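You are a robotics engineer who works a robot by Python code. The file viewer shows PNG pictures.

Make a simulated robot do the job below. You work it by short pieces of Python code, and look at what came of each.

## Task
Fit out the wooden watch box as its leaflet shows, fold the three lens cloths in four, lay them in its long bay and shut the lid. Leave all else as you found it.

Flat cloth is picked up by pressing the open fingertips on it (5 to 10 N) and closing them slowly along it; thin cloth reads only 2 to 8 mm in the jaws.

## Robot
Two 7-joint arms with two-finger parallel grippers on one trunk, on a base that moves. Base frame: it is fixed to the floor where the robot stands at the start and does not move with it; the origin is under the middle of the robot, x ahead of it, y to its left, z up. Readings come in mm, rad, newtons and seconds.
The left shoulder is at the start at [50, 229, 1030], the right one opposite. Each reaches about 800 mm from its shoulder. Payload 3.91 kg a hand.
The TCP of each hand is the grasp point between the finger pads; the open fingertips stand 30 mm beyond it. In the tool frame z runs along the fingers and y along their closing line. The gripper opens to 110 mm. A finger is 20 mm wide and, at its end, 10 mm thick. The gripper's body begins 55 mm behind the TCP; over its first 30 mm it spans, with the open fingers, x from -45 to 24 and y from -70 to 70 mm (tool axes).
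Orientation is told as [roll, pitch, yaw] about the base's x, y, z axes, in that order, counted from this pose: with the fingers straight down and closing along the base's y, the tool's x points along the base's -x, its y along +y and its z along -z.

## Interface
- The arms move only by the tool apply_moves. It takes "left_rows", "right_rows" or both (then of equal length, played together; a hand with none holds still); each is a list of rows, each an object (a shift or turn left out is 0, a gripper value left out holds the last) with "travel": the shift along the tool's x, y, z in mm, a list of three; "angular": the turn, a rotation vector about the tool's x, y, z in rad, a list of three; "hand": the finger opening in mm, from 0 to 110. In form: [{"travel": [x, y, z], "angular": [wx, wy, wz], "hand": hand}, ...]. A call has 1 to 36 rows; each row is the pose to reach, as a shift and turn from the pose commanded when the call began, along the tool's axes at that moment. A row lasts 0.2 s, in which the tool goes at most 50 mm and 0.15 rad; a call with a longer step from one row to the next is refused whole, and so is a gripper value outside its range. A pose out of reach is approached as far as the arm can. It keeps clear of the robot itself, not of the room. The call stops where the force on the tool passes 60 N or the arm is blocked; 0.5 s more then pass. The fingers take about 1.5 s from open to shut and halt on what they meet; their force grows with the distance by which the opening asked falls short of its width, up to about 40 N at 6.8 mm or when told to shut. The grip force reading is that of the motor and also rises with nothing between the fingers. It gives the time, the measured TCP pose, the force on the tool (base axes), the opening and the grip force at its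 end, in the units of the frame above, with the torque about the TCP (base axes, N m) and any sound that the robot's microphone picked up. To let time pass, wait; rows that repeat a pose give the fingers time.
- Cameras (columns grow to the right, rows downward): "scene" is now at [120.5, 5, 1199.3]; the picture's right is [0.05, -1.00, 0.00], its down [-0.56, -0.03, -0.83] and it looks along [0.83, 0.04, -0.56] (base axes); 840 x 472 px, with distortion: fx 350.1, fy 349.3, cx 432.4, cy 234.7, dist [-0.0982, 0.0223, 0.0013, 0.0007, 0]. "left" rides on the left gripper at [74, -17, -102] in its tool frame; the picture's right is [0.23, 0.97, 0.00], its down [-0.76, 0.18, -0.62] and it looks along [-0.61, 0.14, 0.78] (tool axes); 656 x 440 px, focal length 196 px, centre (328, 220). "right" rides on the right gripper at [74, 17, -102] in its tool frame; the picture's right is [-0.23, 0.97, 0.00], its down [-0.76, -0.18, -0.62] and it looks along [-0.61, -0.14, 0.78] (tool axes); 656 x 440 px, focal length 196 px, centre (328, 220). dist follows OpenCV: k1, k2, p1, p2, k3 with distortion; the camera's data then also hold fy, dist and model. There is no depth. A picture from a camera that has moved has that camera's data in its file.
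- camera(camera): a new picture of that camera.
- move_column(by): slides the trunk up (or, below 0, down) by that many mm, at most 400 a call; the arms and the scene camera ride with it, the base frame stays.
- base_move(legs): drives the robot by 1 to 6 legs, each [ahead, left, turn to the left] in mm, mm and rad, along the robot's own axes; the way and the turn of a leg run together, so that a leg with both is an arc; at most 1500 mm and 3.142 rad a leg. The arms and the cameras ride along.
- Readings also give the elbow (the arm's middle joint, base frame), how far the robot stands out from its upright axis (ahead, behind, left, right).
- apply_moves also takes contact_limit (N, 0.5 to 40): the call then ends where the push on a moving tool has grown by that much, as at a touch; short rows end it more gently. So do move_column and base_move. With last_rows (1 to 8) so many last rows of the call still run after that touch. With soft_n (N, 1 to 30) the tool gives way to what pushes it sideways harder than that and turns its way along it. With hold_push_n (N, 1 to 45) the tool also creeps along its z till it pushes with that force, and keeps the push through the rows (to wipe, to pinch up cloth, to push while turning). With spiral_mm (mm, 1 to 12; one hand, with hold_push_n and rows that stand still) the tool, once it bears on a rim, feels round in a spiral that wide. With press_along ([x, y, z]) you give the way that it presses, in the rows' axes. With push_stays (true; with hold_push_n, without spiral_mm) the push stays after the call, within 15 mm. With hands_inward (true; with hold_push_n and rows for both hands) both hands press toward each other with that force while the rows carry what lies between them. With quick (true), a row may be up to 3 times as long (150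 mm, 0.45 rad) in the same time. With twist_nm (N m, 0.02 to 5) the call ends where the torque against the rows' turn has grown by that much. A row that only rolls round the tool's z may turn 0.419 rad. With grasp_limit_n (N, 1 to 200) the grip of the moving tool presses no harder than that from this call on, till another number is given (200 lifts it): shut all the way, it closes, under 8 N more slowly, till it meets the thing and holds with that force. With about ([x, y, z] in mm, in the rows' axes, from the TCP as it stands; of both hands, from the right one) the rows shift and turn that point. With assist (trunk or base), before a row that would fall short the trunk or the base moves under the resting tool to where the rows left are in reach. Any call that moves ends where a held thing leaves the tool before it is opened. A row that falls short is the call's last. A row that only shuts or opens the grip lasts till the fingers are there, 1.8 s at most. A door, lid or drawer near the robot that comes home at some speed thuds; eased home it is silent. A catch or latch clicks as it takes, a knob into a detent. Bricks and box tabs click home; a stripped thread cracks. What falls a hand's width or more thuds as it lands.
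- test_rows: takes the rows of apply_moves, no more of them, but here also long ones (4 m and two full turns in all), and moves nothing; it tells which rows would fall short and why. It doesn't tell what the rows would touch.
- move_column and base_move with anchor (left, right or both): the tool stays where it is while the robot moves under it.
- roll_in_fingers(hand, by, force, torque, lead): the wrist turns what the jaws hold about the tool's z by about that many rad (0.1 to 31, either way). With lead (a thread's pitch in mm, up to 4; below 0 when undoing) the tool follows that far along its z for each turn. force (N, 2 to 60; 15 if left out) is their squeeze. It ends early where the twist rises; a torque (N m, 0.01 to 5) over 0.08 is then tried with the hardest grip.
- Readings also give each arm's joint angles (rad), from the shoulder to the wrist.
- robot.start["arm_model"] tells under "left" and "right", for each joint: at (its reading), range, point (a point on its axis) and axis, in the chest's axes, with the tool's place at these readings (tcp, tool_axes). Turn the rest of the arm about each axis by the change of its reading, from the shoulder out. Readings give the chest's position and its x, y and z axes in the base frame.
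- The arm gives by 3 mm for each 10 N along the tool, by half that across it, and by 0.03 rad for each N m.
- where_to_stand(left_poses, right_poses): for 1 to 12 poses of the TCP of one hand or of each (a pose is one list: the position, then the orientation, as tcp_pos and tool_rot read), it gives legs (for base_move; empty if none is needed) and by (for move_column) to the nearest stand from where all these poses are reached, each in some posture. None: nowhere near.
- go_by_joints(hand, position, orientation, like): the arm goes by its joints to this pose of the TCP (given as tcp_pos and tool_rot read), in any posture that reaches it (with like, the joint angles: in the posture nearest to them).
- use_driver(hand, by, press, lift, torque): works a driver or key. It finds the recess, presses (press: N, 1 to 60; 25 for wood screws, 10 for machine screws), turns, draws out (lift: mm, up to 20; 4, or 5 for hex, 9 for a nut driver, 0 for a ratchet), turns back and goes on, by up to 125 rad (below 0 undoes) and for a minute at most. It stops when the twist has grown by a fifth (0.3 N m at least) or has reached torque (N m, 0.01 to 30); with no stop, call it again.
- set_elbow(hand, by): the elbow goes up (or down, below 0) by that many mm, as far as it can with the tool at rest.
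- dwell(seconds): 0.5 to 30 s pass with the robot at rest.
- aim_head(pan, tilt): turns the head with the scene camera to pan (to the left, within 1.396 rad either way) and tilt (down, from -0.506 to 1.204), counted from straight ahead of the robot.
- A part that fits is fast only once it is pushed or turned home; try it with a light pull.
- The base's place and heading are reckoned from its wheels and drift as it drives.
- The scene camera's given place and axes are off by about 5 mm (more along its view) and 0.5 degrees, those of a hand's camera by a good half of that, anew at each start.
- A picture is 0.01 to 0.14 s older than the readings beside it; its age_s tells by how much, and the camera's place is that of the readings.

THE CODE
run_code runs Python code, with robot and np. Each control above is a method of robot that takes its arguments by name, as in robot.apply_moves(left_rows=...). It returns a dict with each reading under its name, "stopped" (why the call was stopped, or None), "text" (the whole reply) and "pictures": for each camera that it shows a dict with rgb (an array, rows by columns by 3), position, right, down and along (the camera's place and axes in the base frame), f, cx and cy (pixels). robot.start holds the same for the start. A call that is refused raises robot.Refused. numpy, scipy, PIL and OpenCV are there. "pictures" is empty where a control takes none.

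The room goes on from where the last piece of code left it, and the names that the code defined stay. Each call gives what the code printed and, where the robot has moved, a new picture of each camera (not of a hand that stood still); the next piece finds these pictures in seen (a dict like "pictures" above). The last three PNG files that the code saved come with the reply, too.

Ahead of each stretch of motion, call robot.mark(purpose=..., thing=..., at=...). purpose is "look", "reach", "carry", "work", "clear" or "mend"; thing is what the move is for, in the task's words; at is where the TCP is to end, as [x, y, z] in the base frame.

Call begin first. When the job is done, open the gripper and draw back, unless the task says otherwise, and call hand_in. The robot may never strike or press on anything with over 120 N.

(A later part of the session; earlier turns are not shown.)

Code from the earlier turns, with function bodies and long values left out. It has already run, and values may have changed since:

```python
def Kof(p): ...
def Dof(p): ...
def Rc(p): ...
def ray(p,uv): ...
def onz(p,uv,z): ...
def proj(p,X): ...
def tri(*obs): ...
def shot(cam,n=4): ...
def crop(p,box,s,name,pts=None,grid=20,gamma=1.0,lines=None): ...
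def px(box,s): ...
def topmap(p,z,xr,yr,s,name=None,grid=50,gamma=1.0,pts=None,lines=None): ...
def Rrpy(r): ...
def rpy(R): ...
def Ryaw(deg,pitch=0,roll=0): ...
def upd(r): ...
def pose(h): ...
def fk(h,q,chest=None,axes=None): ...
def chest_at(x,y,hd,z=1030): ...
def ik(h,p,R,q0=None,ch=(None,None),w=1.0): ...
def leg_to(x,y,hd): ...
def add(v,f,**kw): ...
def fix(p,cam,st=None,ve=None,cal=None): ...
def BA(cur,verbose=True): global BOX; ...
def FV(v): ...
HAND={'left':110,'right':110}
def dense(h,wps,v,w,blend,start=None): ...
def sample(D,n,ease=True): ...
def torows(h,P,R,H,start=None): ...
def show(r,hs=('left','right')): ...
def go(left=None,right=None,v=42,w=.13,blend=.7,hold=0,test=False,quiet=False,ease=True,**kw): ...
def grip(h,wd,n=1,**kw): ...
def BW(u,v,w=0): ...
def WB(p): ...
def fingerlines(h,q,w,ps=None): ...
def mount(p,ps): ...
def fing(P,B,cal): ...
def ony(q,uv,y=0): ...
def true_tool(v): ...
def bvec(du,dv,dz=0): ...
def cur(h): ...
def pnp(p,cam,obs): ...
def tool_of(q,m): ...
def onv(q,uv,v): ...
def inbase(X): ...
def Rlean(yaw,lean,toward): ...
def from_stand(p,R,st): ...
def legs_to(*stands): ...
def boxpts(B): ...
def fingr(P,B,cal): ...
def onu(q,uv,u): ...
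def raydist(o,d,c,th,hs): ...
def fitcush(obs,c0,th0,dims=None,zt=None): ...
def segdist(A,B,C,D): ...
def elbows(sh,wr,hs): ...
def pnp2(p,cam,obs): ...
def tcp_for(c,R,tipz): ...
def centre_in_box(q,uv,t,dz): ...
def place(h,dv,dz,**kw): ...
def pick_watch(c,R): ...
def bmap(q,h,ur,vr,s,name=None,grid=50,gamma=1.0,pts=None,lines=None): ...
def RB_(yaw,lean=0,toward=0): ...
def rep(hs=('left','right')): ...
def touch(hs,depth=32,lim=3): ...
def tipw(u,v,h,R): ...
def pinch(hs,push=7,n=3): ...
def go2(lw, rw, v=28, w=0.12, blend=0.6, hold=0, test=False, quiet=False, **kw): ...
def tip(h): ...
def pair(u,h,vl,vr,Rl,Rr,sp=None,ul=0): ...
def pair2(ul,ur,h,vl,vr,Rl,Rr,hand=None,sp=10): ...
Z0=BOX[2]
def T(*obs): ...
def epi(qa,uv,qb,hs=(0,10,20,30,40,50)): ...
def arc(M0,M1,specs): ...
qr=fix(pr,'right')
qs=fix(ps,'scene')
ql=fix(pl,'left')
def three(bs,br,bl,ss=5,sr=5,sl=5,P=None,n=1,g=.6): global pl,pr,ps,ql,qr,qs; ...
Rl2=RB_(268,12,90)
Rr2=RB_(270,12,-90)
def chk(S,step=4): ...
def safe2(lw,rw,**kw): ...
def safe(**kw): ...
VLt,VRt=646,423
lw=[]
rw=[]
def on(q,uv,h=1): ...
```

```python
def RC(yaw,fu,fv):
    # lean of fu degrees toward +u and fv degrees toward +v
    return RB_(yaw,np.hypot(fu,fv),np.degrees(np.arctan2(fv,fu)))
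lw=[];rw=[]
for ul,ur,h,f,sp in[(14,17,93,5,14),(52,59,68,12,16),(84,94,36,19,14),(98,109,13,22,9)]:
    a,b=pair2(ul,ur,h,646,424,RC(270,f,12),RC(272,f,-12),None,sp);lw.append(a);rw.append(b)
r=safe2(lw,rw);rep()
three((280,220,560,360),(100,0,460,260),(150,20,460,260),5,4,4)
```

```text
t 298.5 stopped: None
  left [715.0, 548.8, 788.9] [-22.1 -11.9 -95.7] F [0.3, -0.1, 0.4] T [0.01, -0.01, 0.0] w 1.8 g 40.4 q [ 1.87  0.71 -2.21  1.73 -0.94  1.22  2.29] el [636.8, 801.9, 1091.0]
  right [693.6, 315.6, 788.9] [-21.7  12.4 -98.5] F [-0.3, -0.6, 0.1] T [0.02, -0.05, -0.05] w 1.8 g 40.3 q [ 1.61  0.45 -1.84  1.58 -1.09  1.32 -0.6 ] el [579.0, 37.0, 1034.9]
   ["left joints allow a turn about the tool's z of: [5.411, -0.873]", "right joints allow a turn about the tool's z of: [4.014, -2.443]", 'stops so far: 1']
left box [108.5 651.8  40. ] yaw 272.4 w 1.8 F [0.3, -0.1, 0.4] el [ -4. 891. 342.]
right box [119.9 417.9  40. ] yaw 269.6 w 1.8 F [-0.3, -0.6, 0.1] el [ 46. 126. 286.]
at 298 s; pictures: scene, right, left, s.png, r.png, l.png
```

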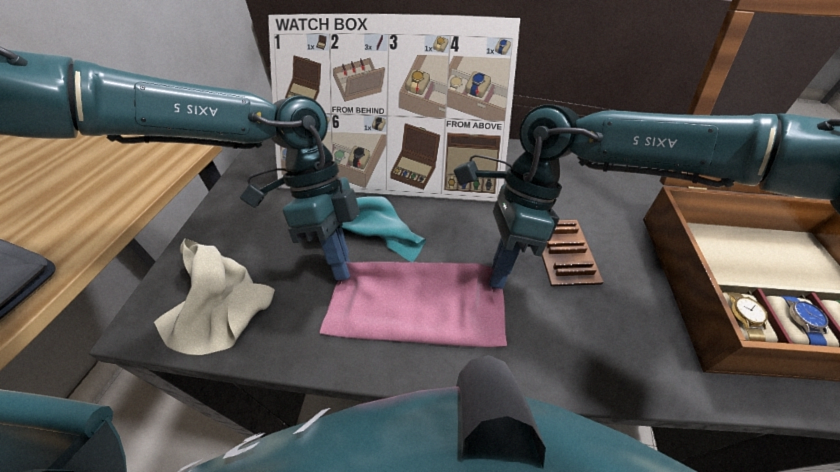

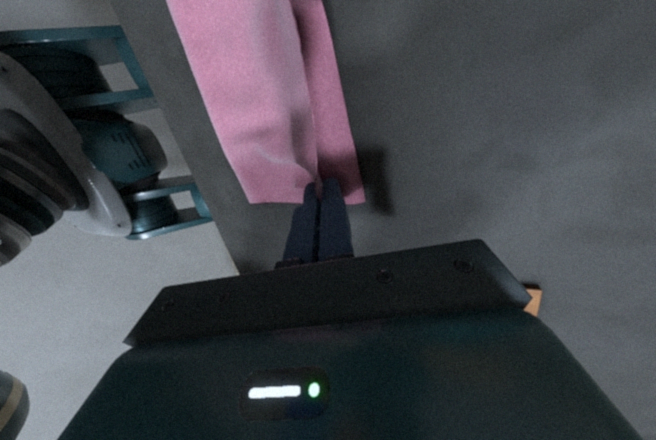

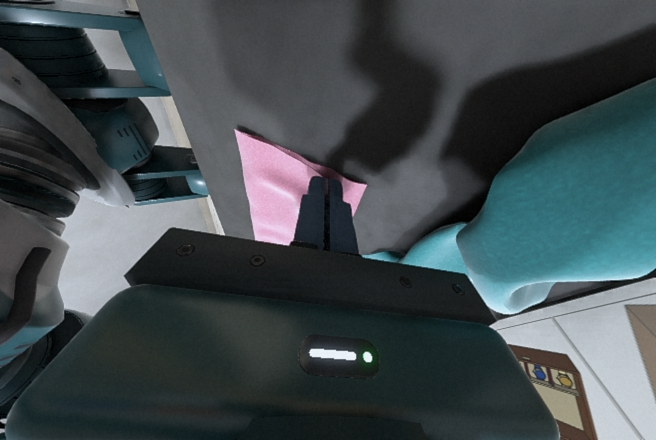

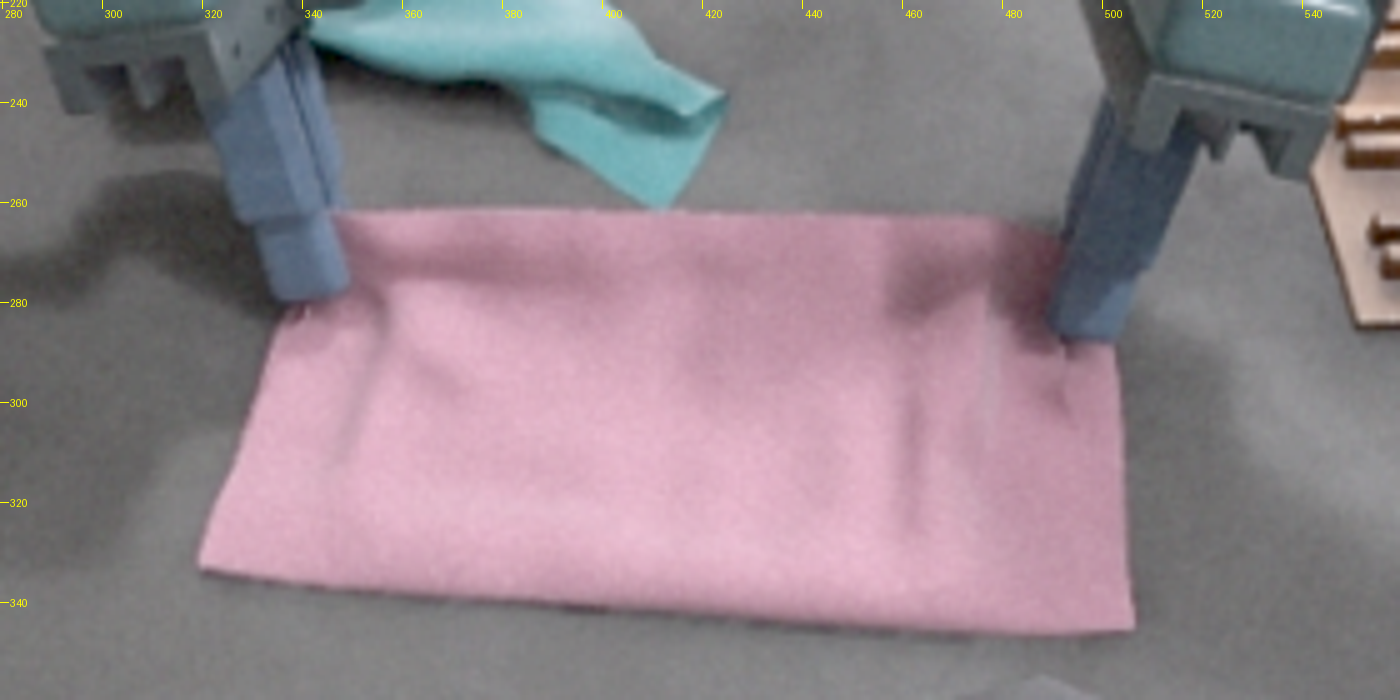

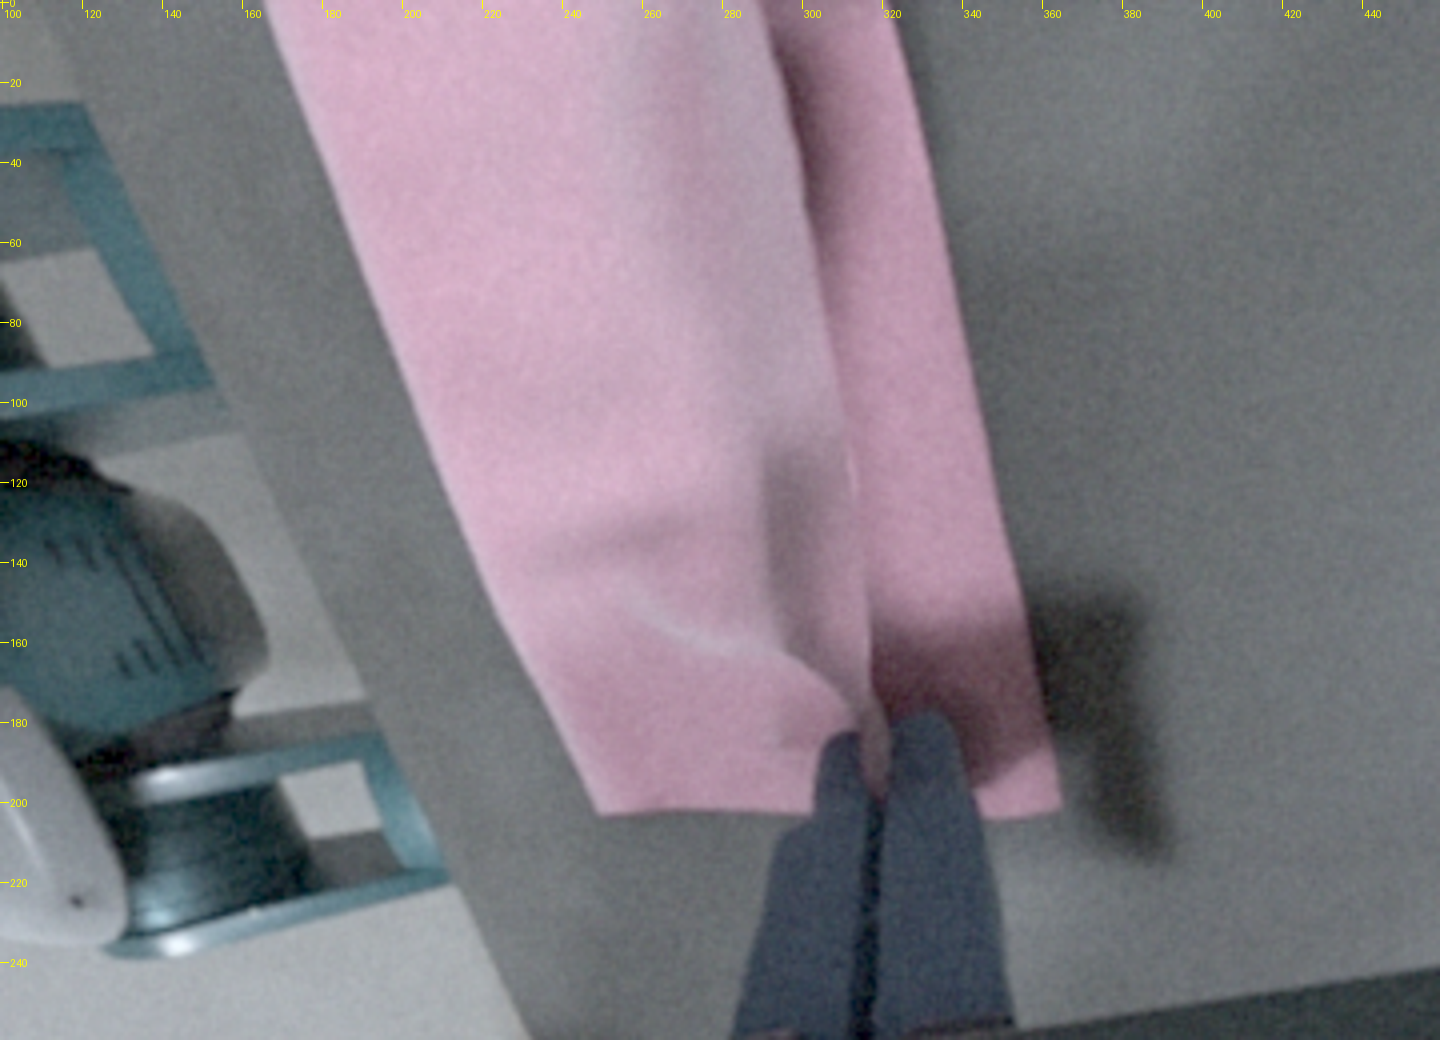

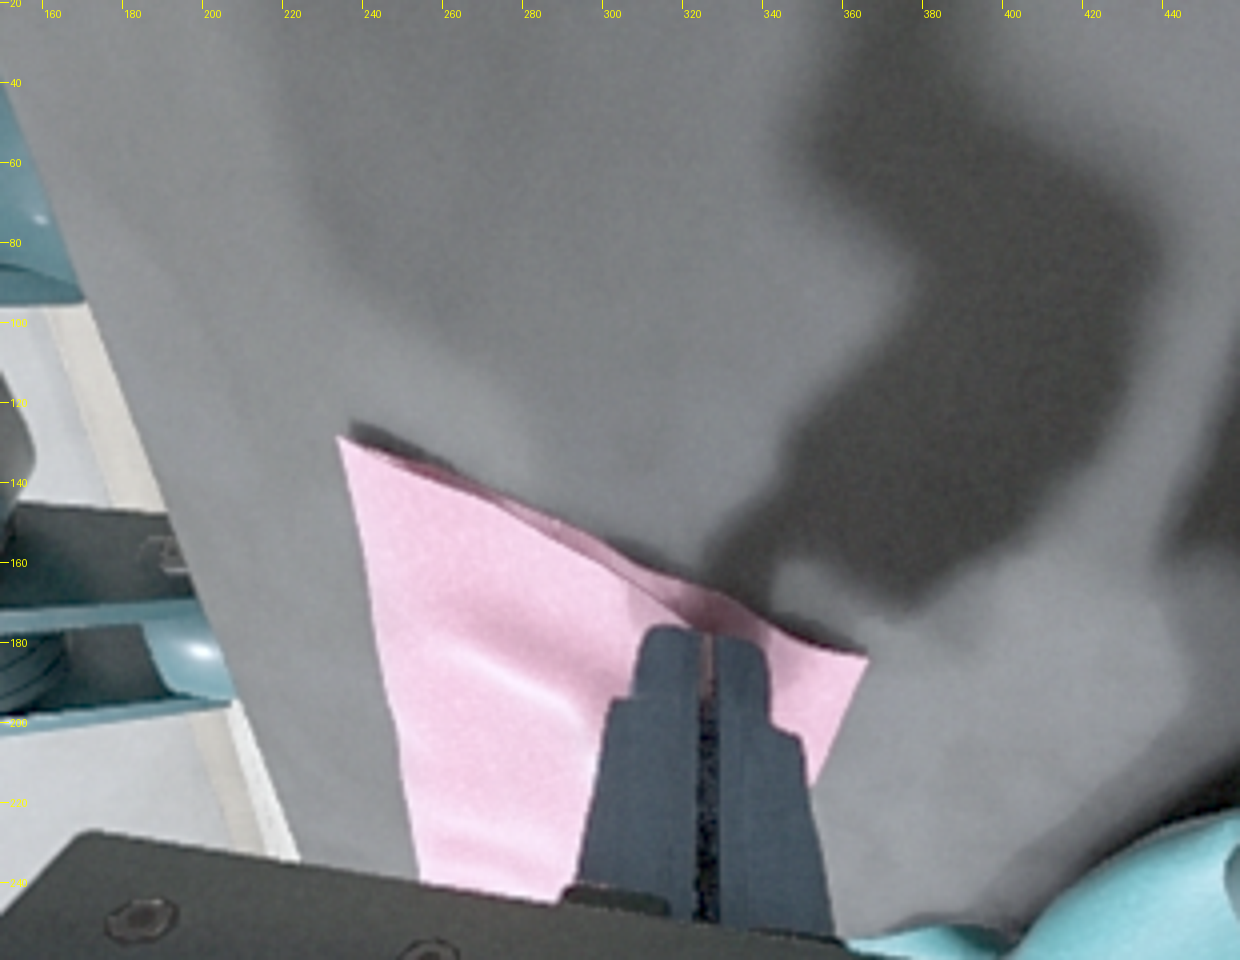

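```python
print('fold L',on(qs,(319.5,333),4),on(ql,(233.5,128),4),'fold R',on(qs,(506.5,345.5),4),on(qr,(249,203),4),'fold mid',on(qs,(412,341),3))
print('far L',on(ql,(366.5,184),4),'far R',on(qr,(364.5,201),2),'far mid',on(qr,(321,0),2))
Rlf=RB_(180,17,0);Rrn=RB_(180,19,180)
pl0,Rl0=cur('left');pr0,Rr0=cur('right')
L=[(pl0+bvec(2,0,2),Rl0,18,2),(pl0+bvec(22,12,14),Rl0,26,12),(tipw(135,625,62,RC(245,20,8)),RC(245,20,8),40,22),(tipw(122,560,62,RC(200,18,2)),RC(200,18,2),44),(tipw(108,536,32,Rlf),Rlf,44,14)]
Rw=[(pr0+bvec(2,0,2),Rr0,18,2),(pr0+bvec(22,-12,14),Rr0,26,12),(tipw(100,425,68,RC(250,8,-10)),RC(250,8,-10),40,22),(tipw(35,490,62,RC(205,-12,-4)),RC(205,-12,-4),44),(tipw(26,534,32,Rrn),Rrn,44,14)]
S=go2(L,Rw,v=30,w=.125,test=True);chk(S,3)
```

```text
fold L [  8.  656.5   4. ] [ 10.1 656.7   4. ] fold R [ 15.6 411.6   4. ] [ 17.3 409.2   4. ] fold mid [ 10.7 533.2   3. ]
far L [126.5 658.2   4. ] far R [134.6 412.2   2. ] far mid [119.6 525.8   2. ]
20 rows; every row is in reach
left 0 [ 99. 646.  14.] [ 1.87  0.71 -2.21  1.72 -0.93  1.23  2.29] 0.0 [ -3. 891. 343.]
left 3 [117. 655.  27.] [ 1.88  0.7  -2.19  1.65 -0.91  1.29  2.23] 0.0 [ -2. 888. 345.]
left 6 [131. 633.  53.] [ 1.89  0.63 -2.12  1.61 -0.92  1.36  2.  ] 0.0 [  9. 870. 354.]
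left 9 [131. 606.  62.] [ 1.88  0.55 -2.05  1.6  -0.96  1.39  1.76] 0.0 [ 21. 850. 355.]
left 12 [125. 578.  62.] [ 1.85  0.48 -2.    1.6  -1.    1.41  1.53] 0.0 [ 33. 829. 352.]
left 15 [118. 554.  54.] [ 1.82  0.42 -1.96  1.61 -1.05  1.4   1.31] 0.0 [ 42. 811. 345.]
left 18 [109. 538.  35.] [ 1.78  0.37 -1.95  1.63 -1.11  1.38  1.15] 0.0 [ 49. 798. 333.]
left -1 [108. 536.  32.] [ 1.77  0.37 -1.95  1.63 -1.11  1.38  1.13] 0.0 [ 50. 796. 332.]
right 0 [110. 424.  14.] [ 1.61  0.45 -1.83  1.57 -1.09  1.33 -0.6 ] 0.0 [ 45. 127. 286.]
right 3 [126. 415.  27.] [ 1.63  0.46 -1.82  1.53 -1.07  1.37 -0.63] 0.0 [ 44. 125. 292.]
right 6 [108. 422.  58.] [ 1.77  0.51 -1.85  1.78 -1.17  1.25 -0.15] 0.0 [ 34. 110. 330.]
right 9 [ 81. 445.  66.] [ 1.87  0.46 -1.89  1.98 -1.34  1.13  0.44] 0.0 [ 32. 122. 359.]
right 12 [ 53. 473.  63.] [ 1.93  0.33 -1.91  2.11 -1.53  1.11  1.1 ] 0.0 [ 41. 162. 379.]
right 15 [ 33. 501.  54.] [ 1.95  0.13 -1.9   2.13 -1.65  1.18  1.67] 0.0 [ 48. 222. 388.]
right 18 [ 27. 530.  35.] [ 1.91 -0.04 -1.92  2.06 -1.73  1.25  2.08] 0.0 [ 51. 275. 377.]
right -1 [ 26. 534.  32.] [ 1.9  -0.07 -1.92  2.04 -1.74  1.26  2.14] 0.0 [ 51. 283. 375.]
sep [222, 225, 233, 240, 235, 224, 212, 200, 184, 168, 153, 139, 128, 118, 110, 101, 92, 86, 83, 82]
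at 298 s; pictures: scene
```

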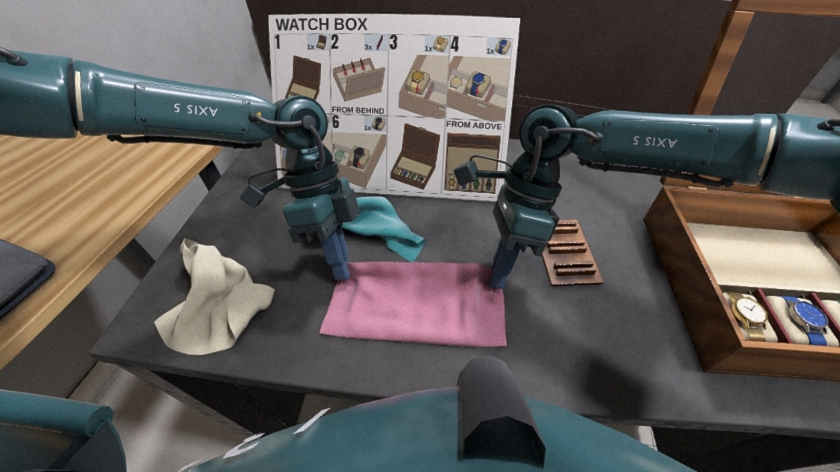

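```python
from scipy.spatial import cKDTree
def boxp(x,y,z,s=9):
    g=[np.linspace(a,b,max(2,int(abs(b-a)/s)+1)) for a,b in(x,y,z)];P=np.array(np.meshgrid(*g)).reshape(3,-1).T
    m=np.zeros(len(P),bool)
    for i,(a,b) in enumerate((x,y,z)): m|=np.isclose(P[:,i],a)|np.isclose(P[:,i],b)
    return P[m]
def handpts(h,w=44):
    sg=-1 if h=='left' else 1
    P=[boxp((-45,24),(-70,70),(-110,-55)),boxp((55,100),(sg*17-22,sg*17+22),(-135,-85)),boxp((20,70),(sg*8-12,sg*8+12),(-140,-115))]
    for s in(-1,1): P.append(boxp((-10,10),tuple(sorted((s*w/2,s*(w/2+12)))),(-55,30),6))
    a=np.linspace(0,2*np.pi,24,endpoint=False)
    for z in np.arange(-235,-105,12): P.append(np.c_[46*np.cos(a),46*np.sin(a),np.full(24,z)])
    return np.vstack(P)
def clear2(S):
    out=[]
    for i in range(len(S['left'][0])):
        C={h:S[h][0][i]+handpts(h,S[h][2][i])@S[h][1][i].T for h in S}
        out.append(round(float(cKDTree(C['left']).query(C['right'])[0].min())))
    return out
print(clear2(S))
robot.mark(purpose='clear',thing='pink lens cloth',at=[float(x) for x in pr0+bvec(22,-12,14)])
r=upd(robot.apply_moves(left_rows=[dict(hand=16.)],right_rows=[dict(hand=16.)]));HAND['left']=HAND['right']=16.
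three((280,220,560,360),None,None,5)
```

```text
[123, 126, 134, 140, 133, 118, 104, 90, 75, 61, 48, 38, 30, 26, 24, 22, 19, 19, 20, 20]
at 299 s; pictures: scene, right, left, s.png
```

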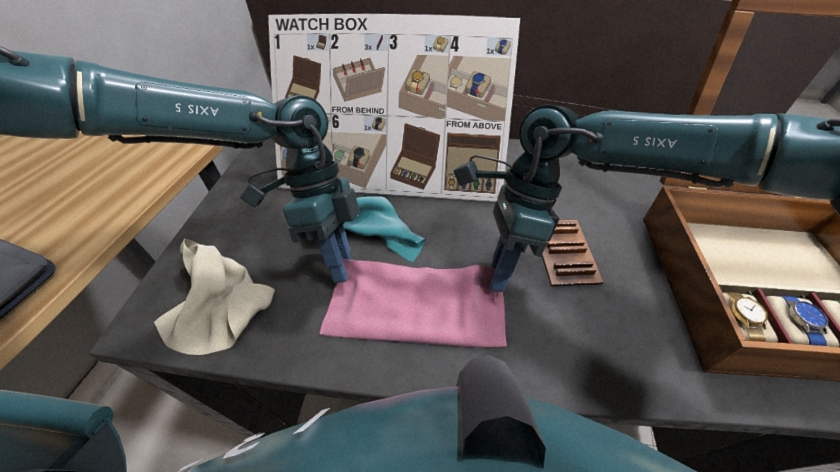

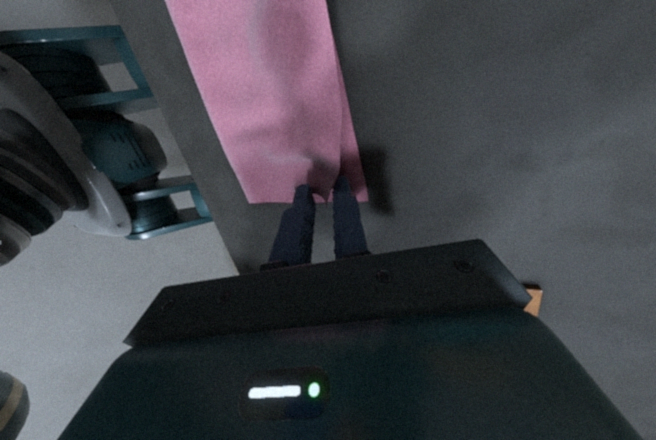

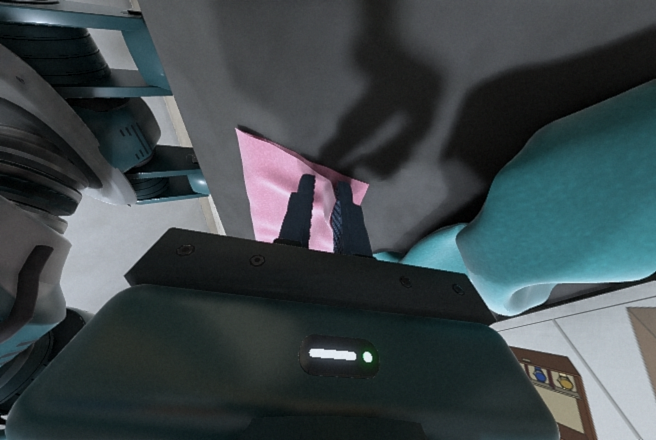

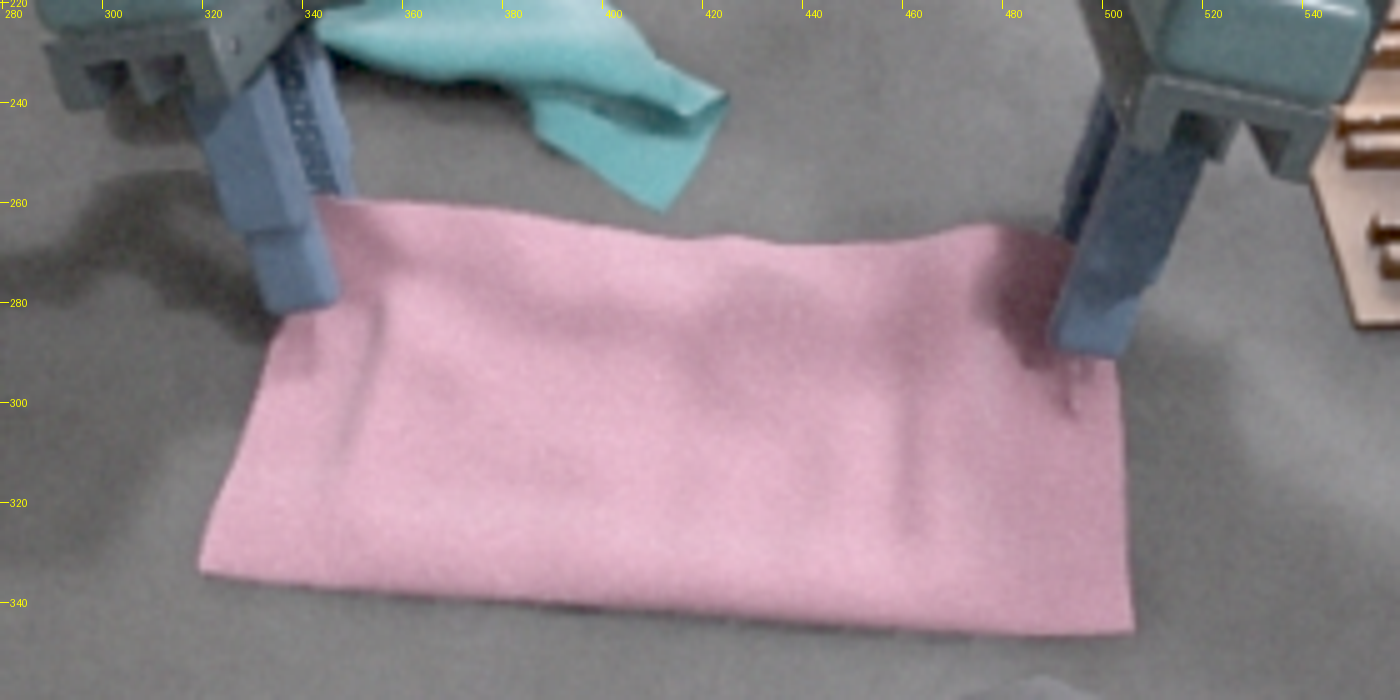

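```python
Rlf=RB_(180,17,0);Rrn=RB_(180,21,180)
L=[(pl0+bvec(20,12,10),Rl0,22,9),(tipw(137,632,62,RC(245,20,8)),RC(245,20,8),40,24),(tipw(124,560,62,RC(200,18,2)),RC(200,18,2),44),(tipw(110,535,32,Rlf),Rlf,44,14)]
Rw=[(pr0+bvec(20,-12,10),Rr0,22,9),(tipw(100,420,68,RC(250,8,-10)),RC(250,8,-10),40,24),(tipw(33,488,62,RC(205,-14,-4)),RC(205,-14,-4),44),(tipw(25,533,32,Rrn),Rrn,44,14)]
robot.mark(purpose='reach',thing='pink lens cloth',at=[float(x) for x in tipw(27,534,3,Rrn)])
r=safe2(L,Rw,v=30,w=.125);rep()
three(None,None,None)
bmap(qr,2,(-20,160),(390,680),4.5,'r.png',gamma=.7,grid=20);bmap(ql,2,(-20,160),(390,680),4.5,'l.png',gamma=.7,grid=20);bmap(qs,2,(-20,160),(390,680),4.5,'s.png',gamma=.7,grid=20)
```

```text
t 303.3 stopped: None
  left [708.7, 430.9, 809.6] [  0.3 -17.1 172. ] F [0.7, -0.5, 0.1] T [0.09, 0.1, 0.0] w 44.4 g 0.1 q [ 1.76  0.36 -1.94  1.62 -1.11  1.38  1.12] el [678.1, 699.0, 1077.8]
  right [605.2, 443.9, 808.6] [ -0.2  21.1 171.9] F [0.8, -0.7, 0.4] T [0.03, 0.12, 0.07] w 44.2 g 0.1 q [ 2.   -0.12 -1.99  2.06 -1.72  1.17  2.2 ] el [595.9, 207.8, 1150.1]
   ["left joints allow a turn about the tool's z of: [4.189, -2.269]", "right joints allow a turn about the tool's z of: [0.873, -5.236]", 'stops so far: 1']
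left box [118.7 534.2  60.7] yaw 180.1 w 44.4 F [0.7, -0.5, 0.1] el [ 51. 795. 329.]
right box [ 14.4 532.6  59.7] yaw 179.9 w 44.2 F [0.8, -0.7, 0.4] el [ 38. 297. 401.]
at 303 s; pictures: scene, right, left, r.png, l.png, s.png
```

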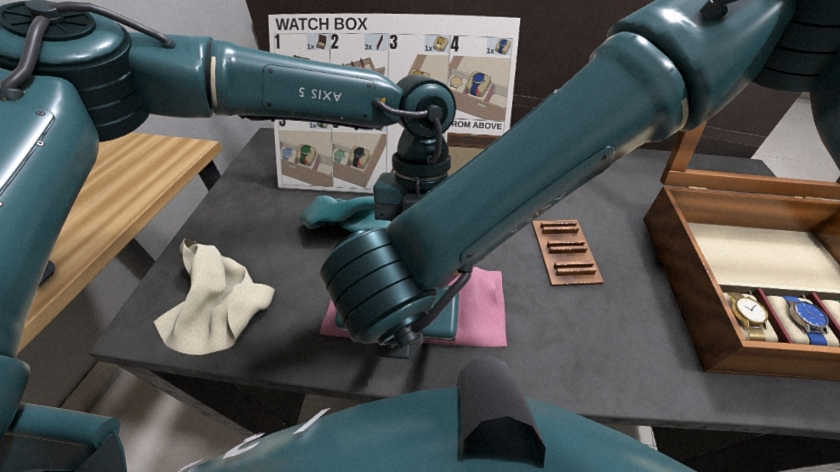

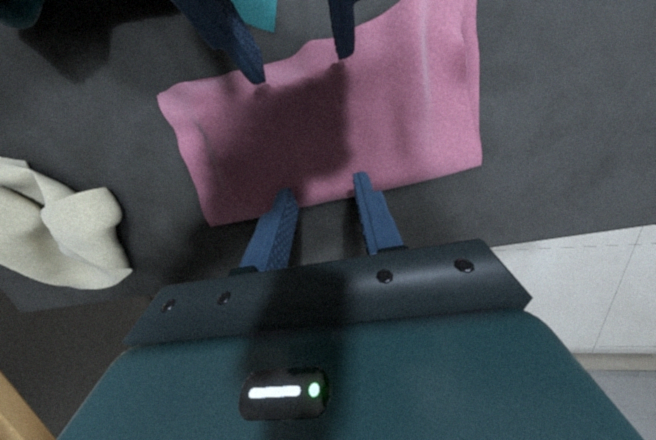

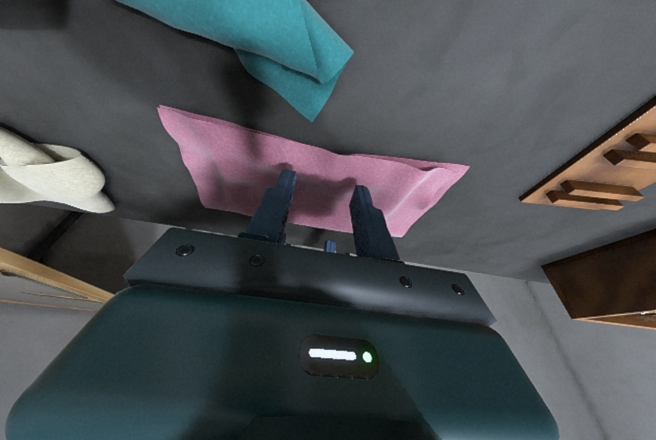

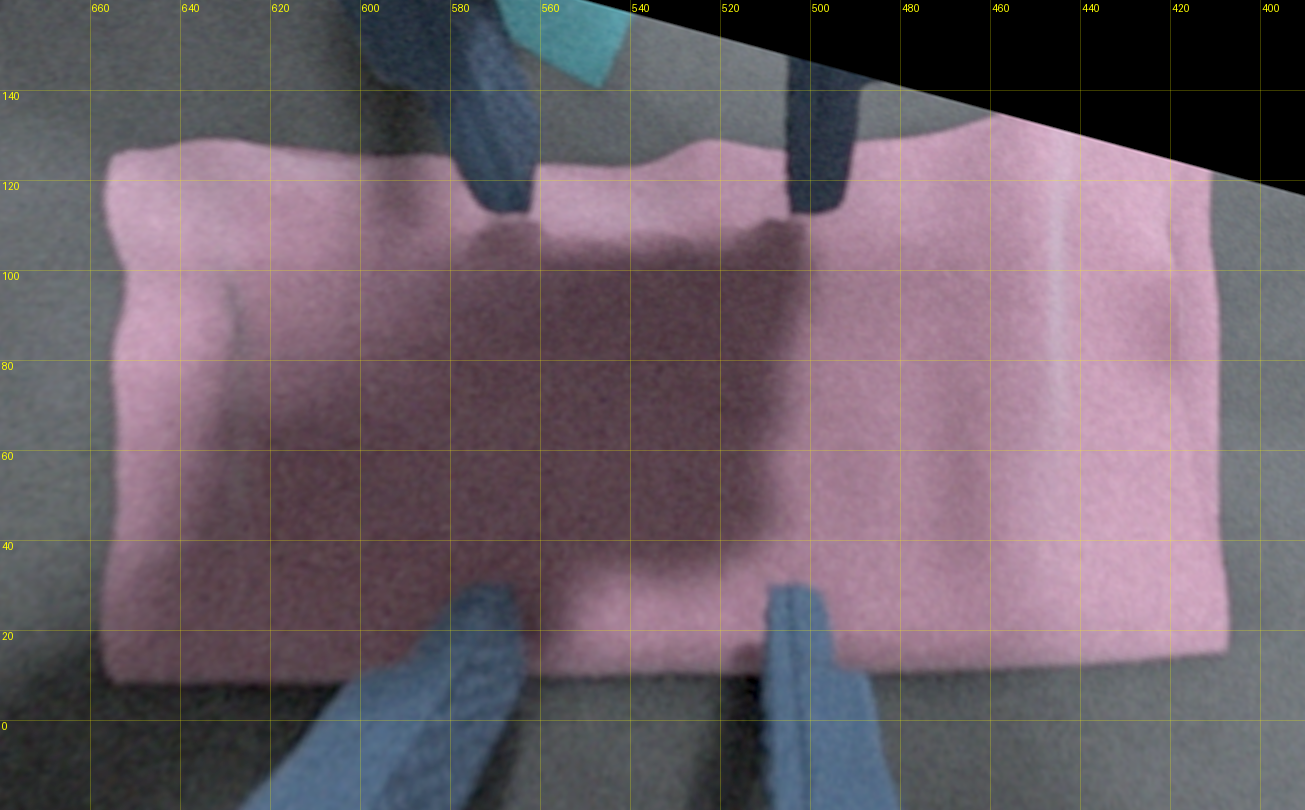

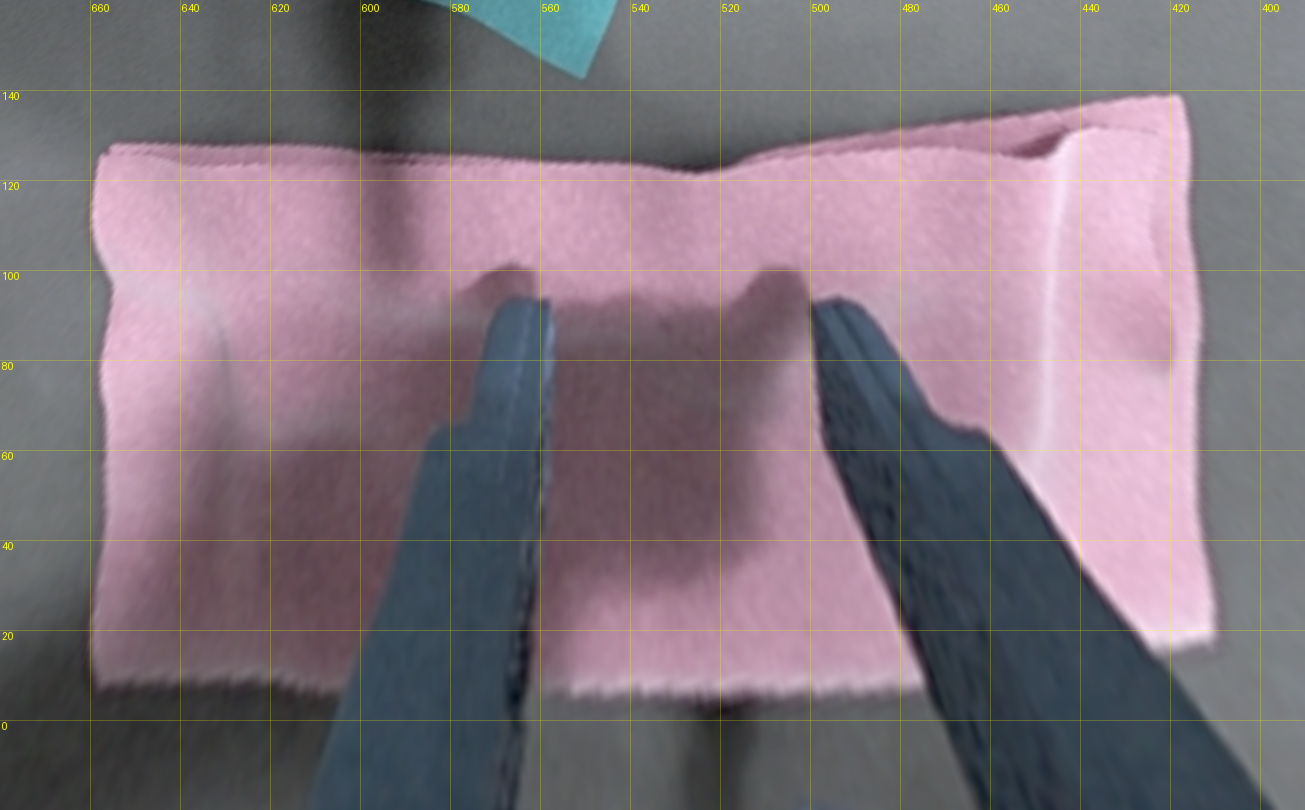

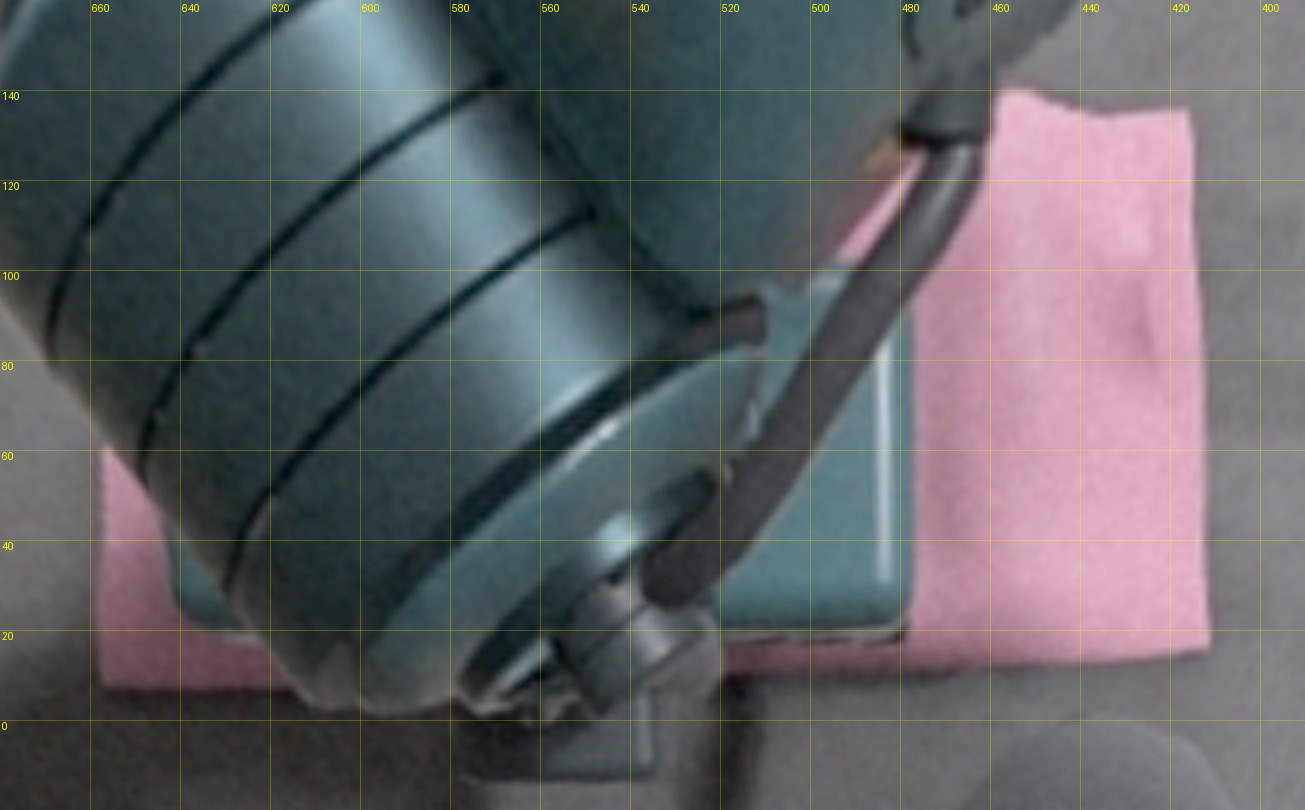

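```python
r=go2([(tipw(109,536,12,Rlf),Rlf,44,10)],[(tipw(25.5,532.7,13,Rrn),Rrn,44,10)],quiet=True)
r=touch(['left','right'],depth=12,lim=3)
r=pinch(['left','right'],push=7,n=4)
three(None,(140,0,520,260),(140,60,520,260),4,4,4)
```

```text
touch: stopped in row 3 (right hand): the force on the tool changed by as much as was asked; the commanded pose now lies on the row's line, as far along as the tool got
left box [117.3 535.9  34. ] yaw 180.2 w 44.4 F [0.1, -0.1, 0.5] el [ 53. 794. 315.]
right box [ 15.4 533.2  34.9] yaw 180.1 w 44.2 F [-0.1, 0.0, 1.3] el [ 41. 308. 388.]
t 312.8 stopped: None
  left [707.1, 432.7, 782.4] [  0.  -17.1 172. ] F [-0.7, 1.2, 7.0] T [0.02, 0.03, 0.01] w 8.8 g 39.9 q [ 1.71  0.36 -1.96  1.61 -1.16  1.34  1.12] el [680.0, 695.9, 1063.0]
  right [606.6, 444.2, 783.7] [ -0.4  21.2 171.9] F [-0.1, 0.6, 6.7] T [0.06, -0.06, 0.02] w 3.3 g 5.8 q [ 1.96 -0.15 -2.05  2.05 -1.78  1.13  2.24] el [600.8, 216.9, 1136.7]
   ["left joints allow a turn about the tool's z of: [4.189, -2.269]", "right joints allow a turn about the tool's z of: [1.222, -5.236]", 'stops so far: 1']
left box [116.9 535.7  33.5] yaw 180.1 w 8.8 F [-0.7, 1.2, 7.0] el [ 53. 793. 314.]
right box [ 15.8 533.   34.8] yaw 179.9 w 3.3 F [-0.1, 0.6, 6.7] el [ 42. 307. 388.]
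at 313 s; pictures: scene, right, left, r.png, l.png
```

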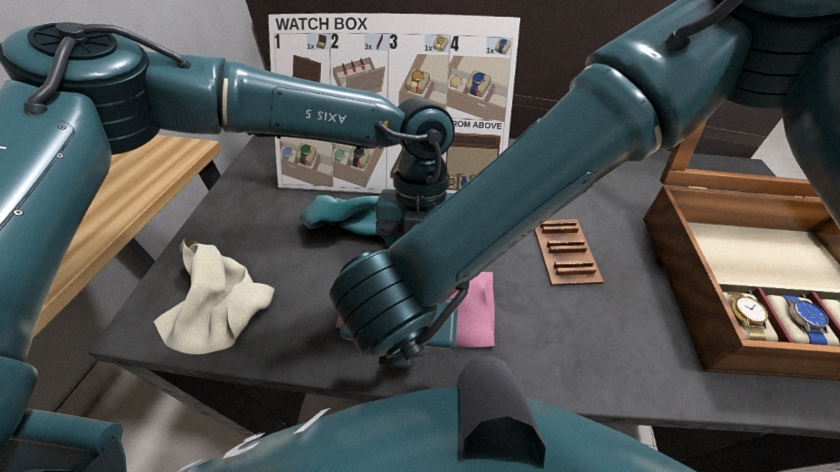

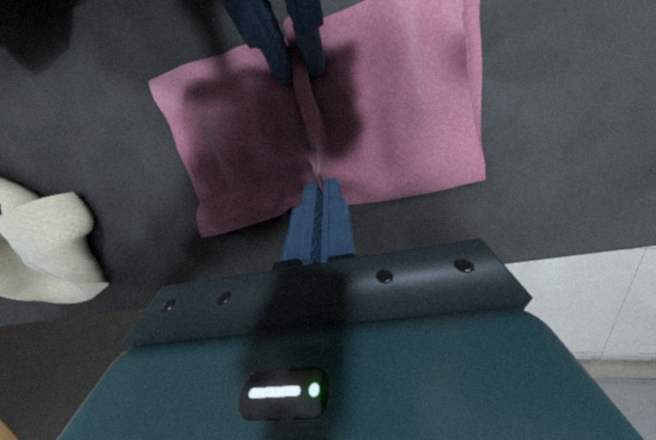

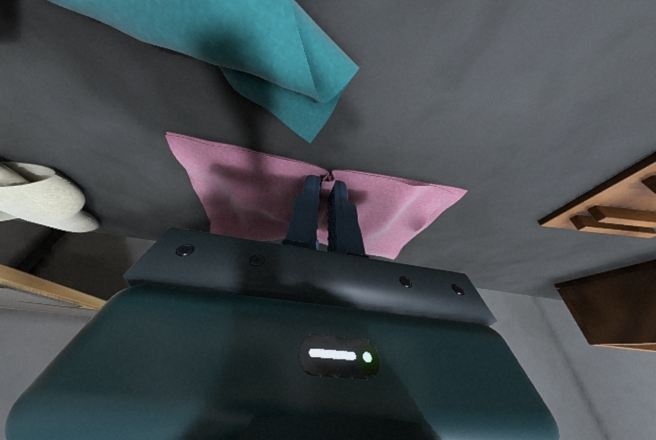

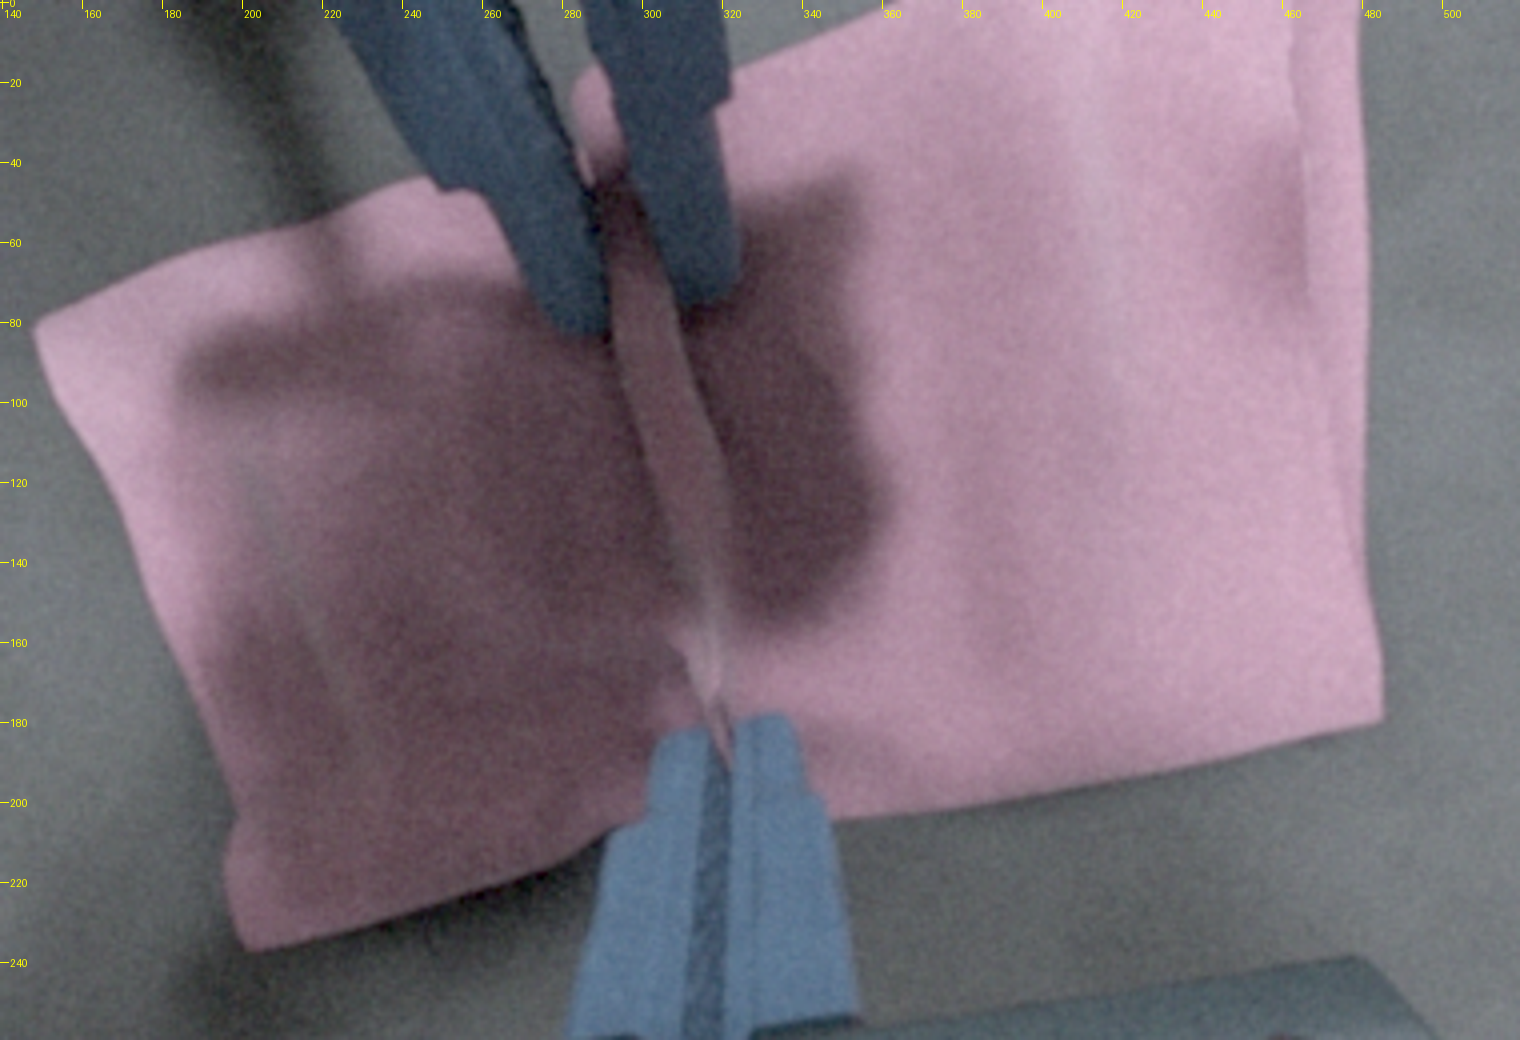

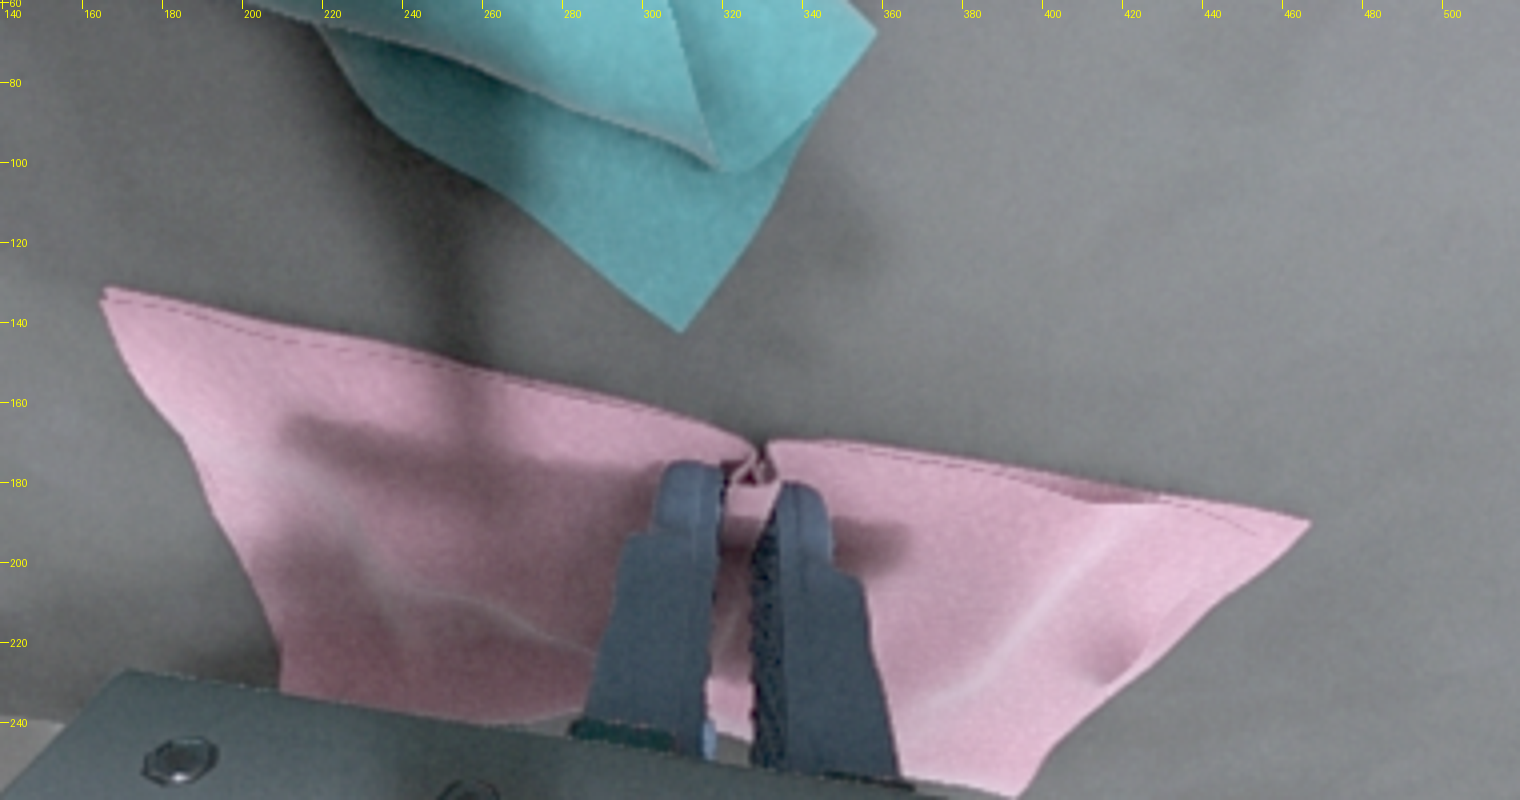

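```python
tl,tr=tip('left'),tip('right');print(tl,tr)
robot.mark(purpose='work',thing='pink lens cloth',at=[float(x) for x in tipw(tr[0],tr[1],140,Rrn)])
r=go2([(tipw(tl[0],tl[1],20,Rlf),Rlf,0,8),(tipw(tl[0]+1,tl[1],60,Rlf),Rlf,0,16)],[(tipw(tr[0],tr[1],21,Rrn),Rrn),(tipw(tr[0]-1,tr[1],61,Rrn),Rrn)]);rep()
three((280,200,540,380),(140,0,520,260),(140,60,520,260),4,4,4)
```

```text
[108.07  535.733   4.807] [ 26.635 533.248   6.807]
t 314.4 stopped: None
  left [706.8, 432.6, 834.3] [  0.  -17.2 172. ] F [-0.9, 0.3, -0.4] T [-0.01, 0.05, 0.01] w 8.6 g 40.1 q [ 1.8   0.38 -1.91  1.63 -1.09  1.43  1.14] el [674.9, 703.2, 1088.0]
  right [605.7, 444.6, 835.2] [  0.2  21.1 172.2] F [1.1, -0.2, 0.2] T [0.0, -0.01, 0.0] w 2.0 g 40.2 q [ 2.05 -0.09 -1.92  2.07 -1.64  1.2   2.14] el [590.1, 200.9, 1165.1]
   ["left joints allow a turn about the tool's z of: [4.189, -2.269]", "right joints allow a turn about the tool's z of: [0.873, -5.061]", 'stops so far: 1']
left box [116.6 535.6  85.4] yaw 180.1 w 8.6 F [-0.9, 0.3, -0.4] el [ 47. 799. 339.]
right box [ 14.8 533.3  86.3] yaw 180.3 w 2.0 F [1.1, -0.2, 0.2] el [ 34. 290. 416.]
at 315 s; pictures: scene, right, left, s.png, r.png, l.png
```

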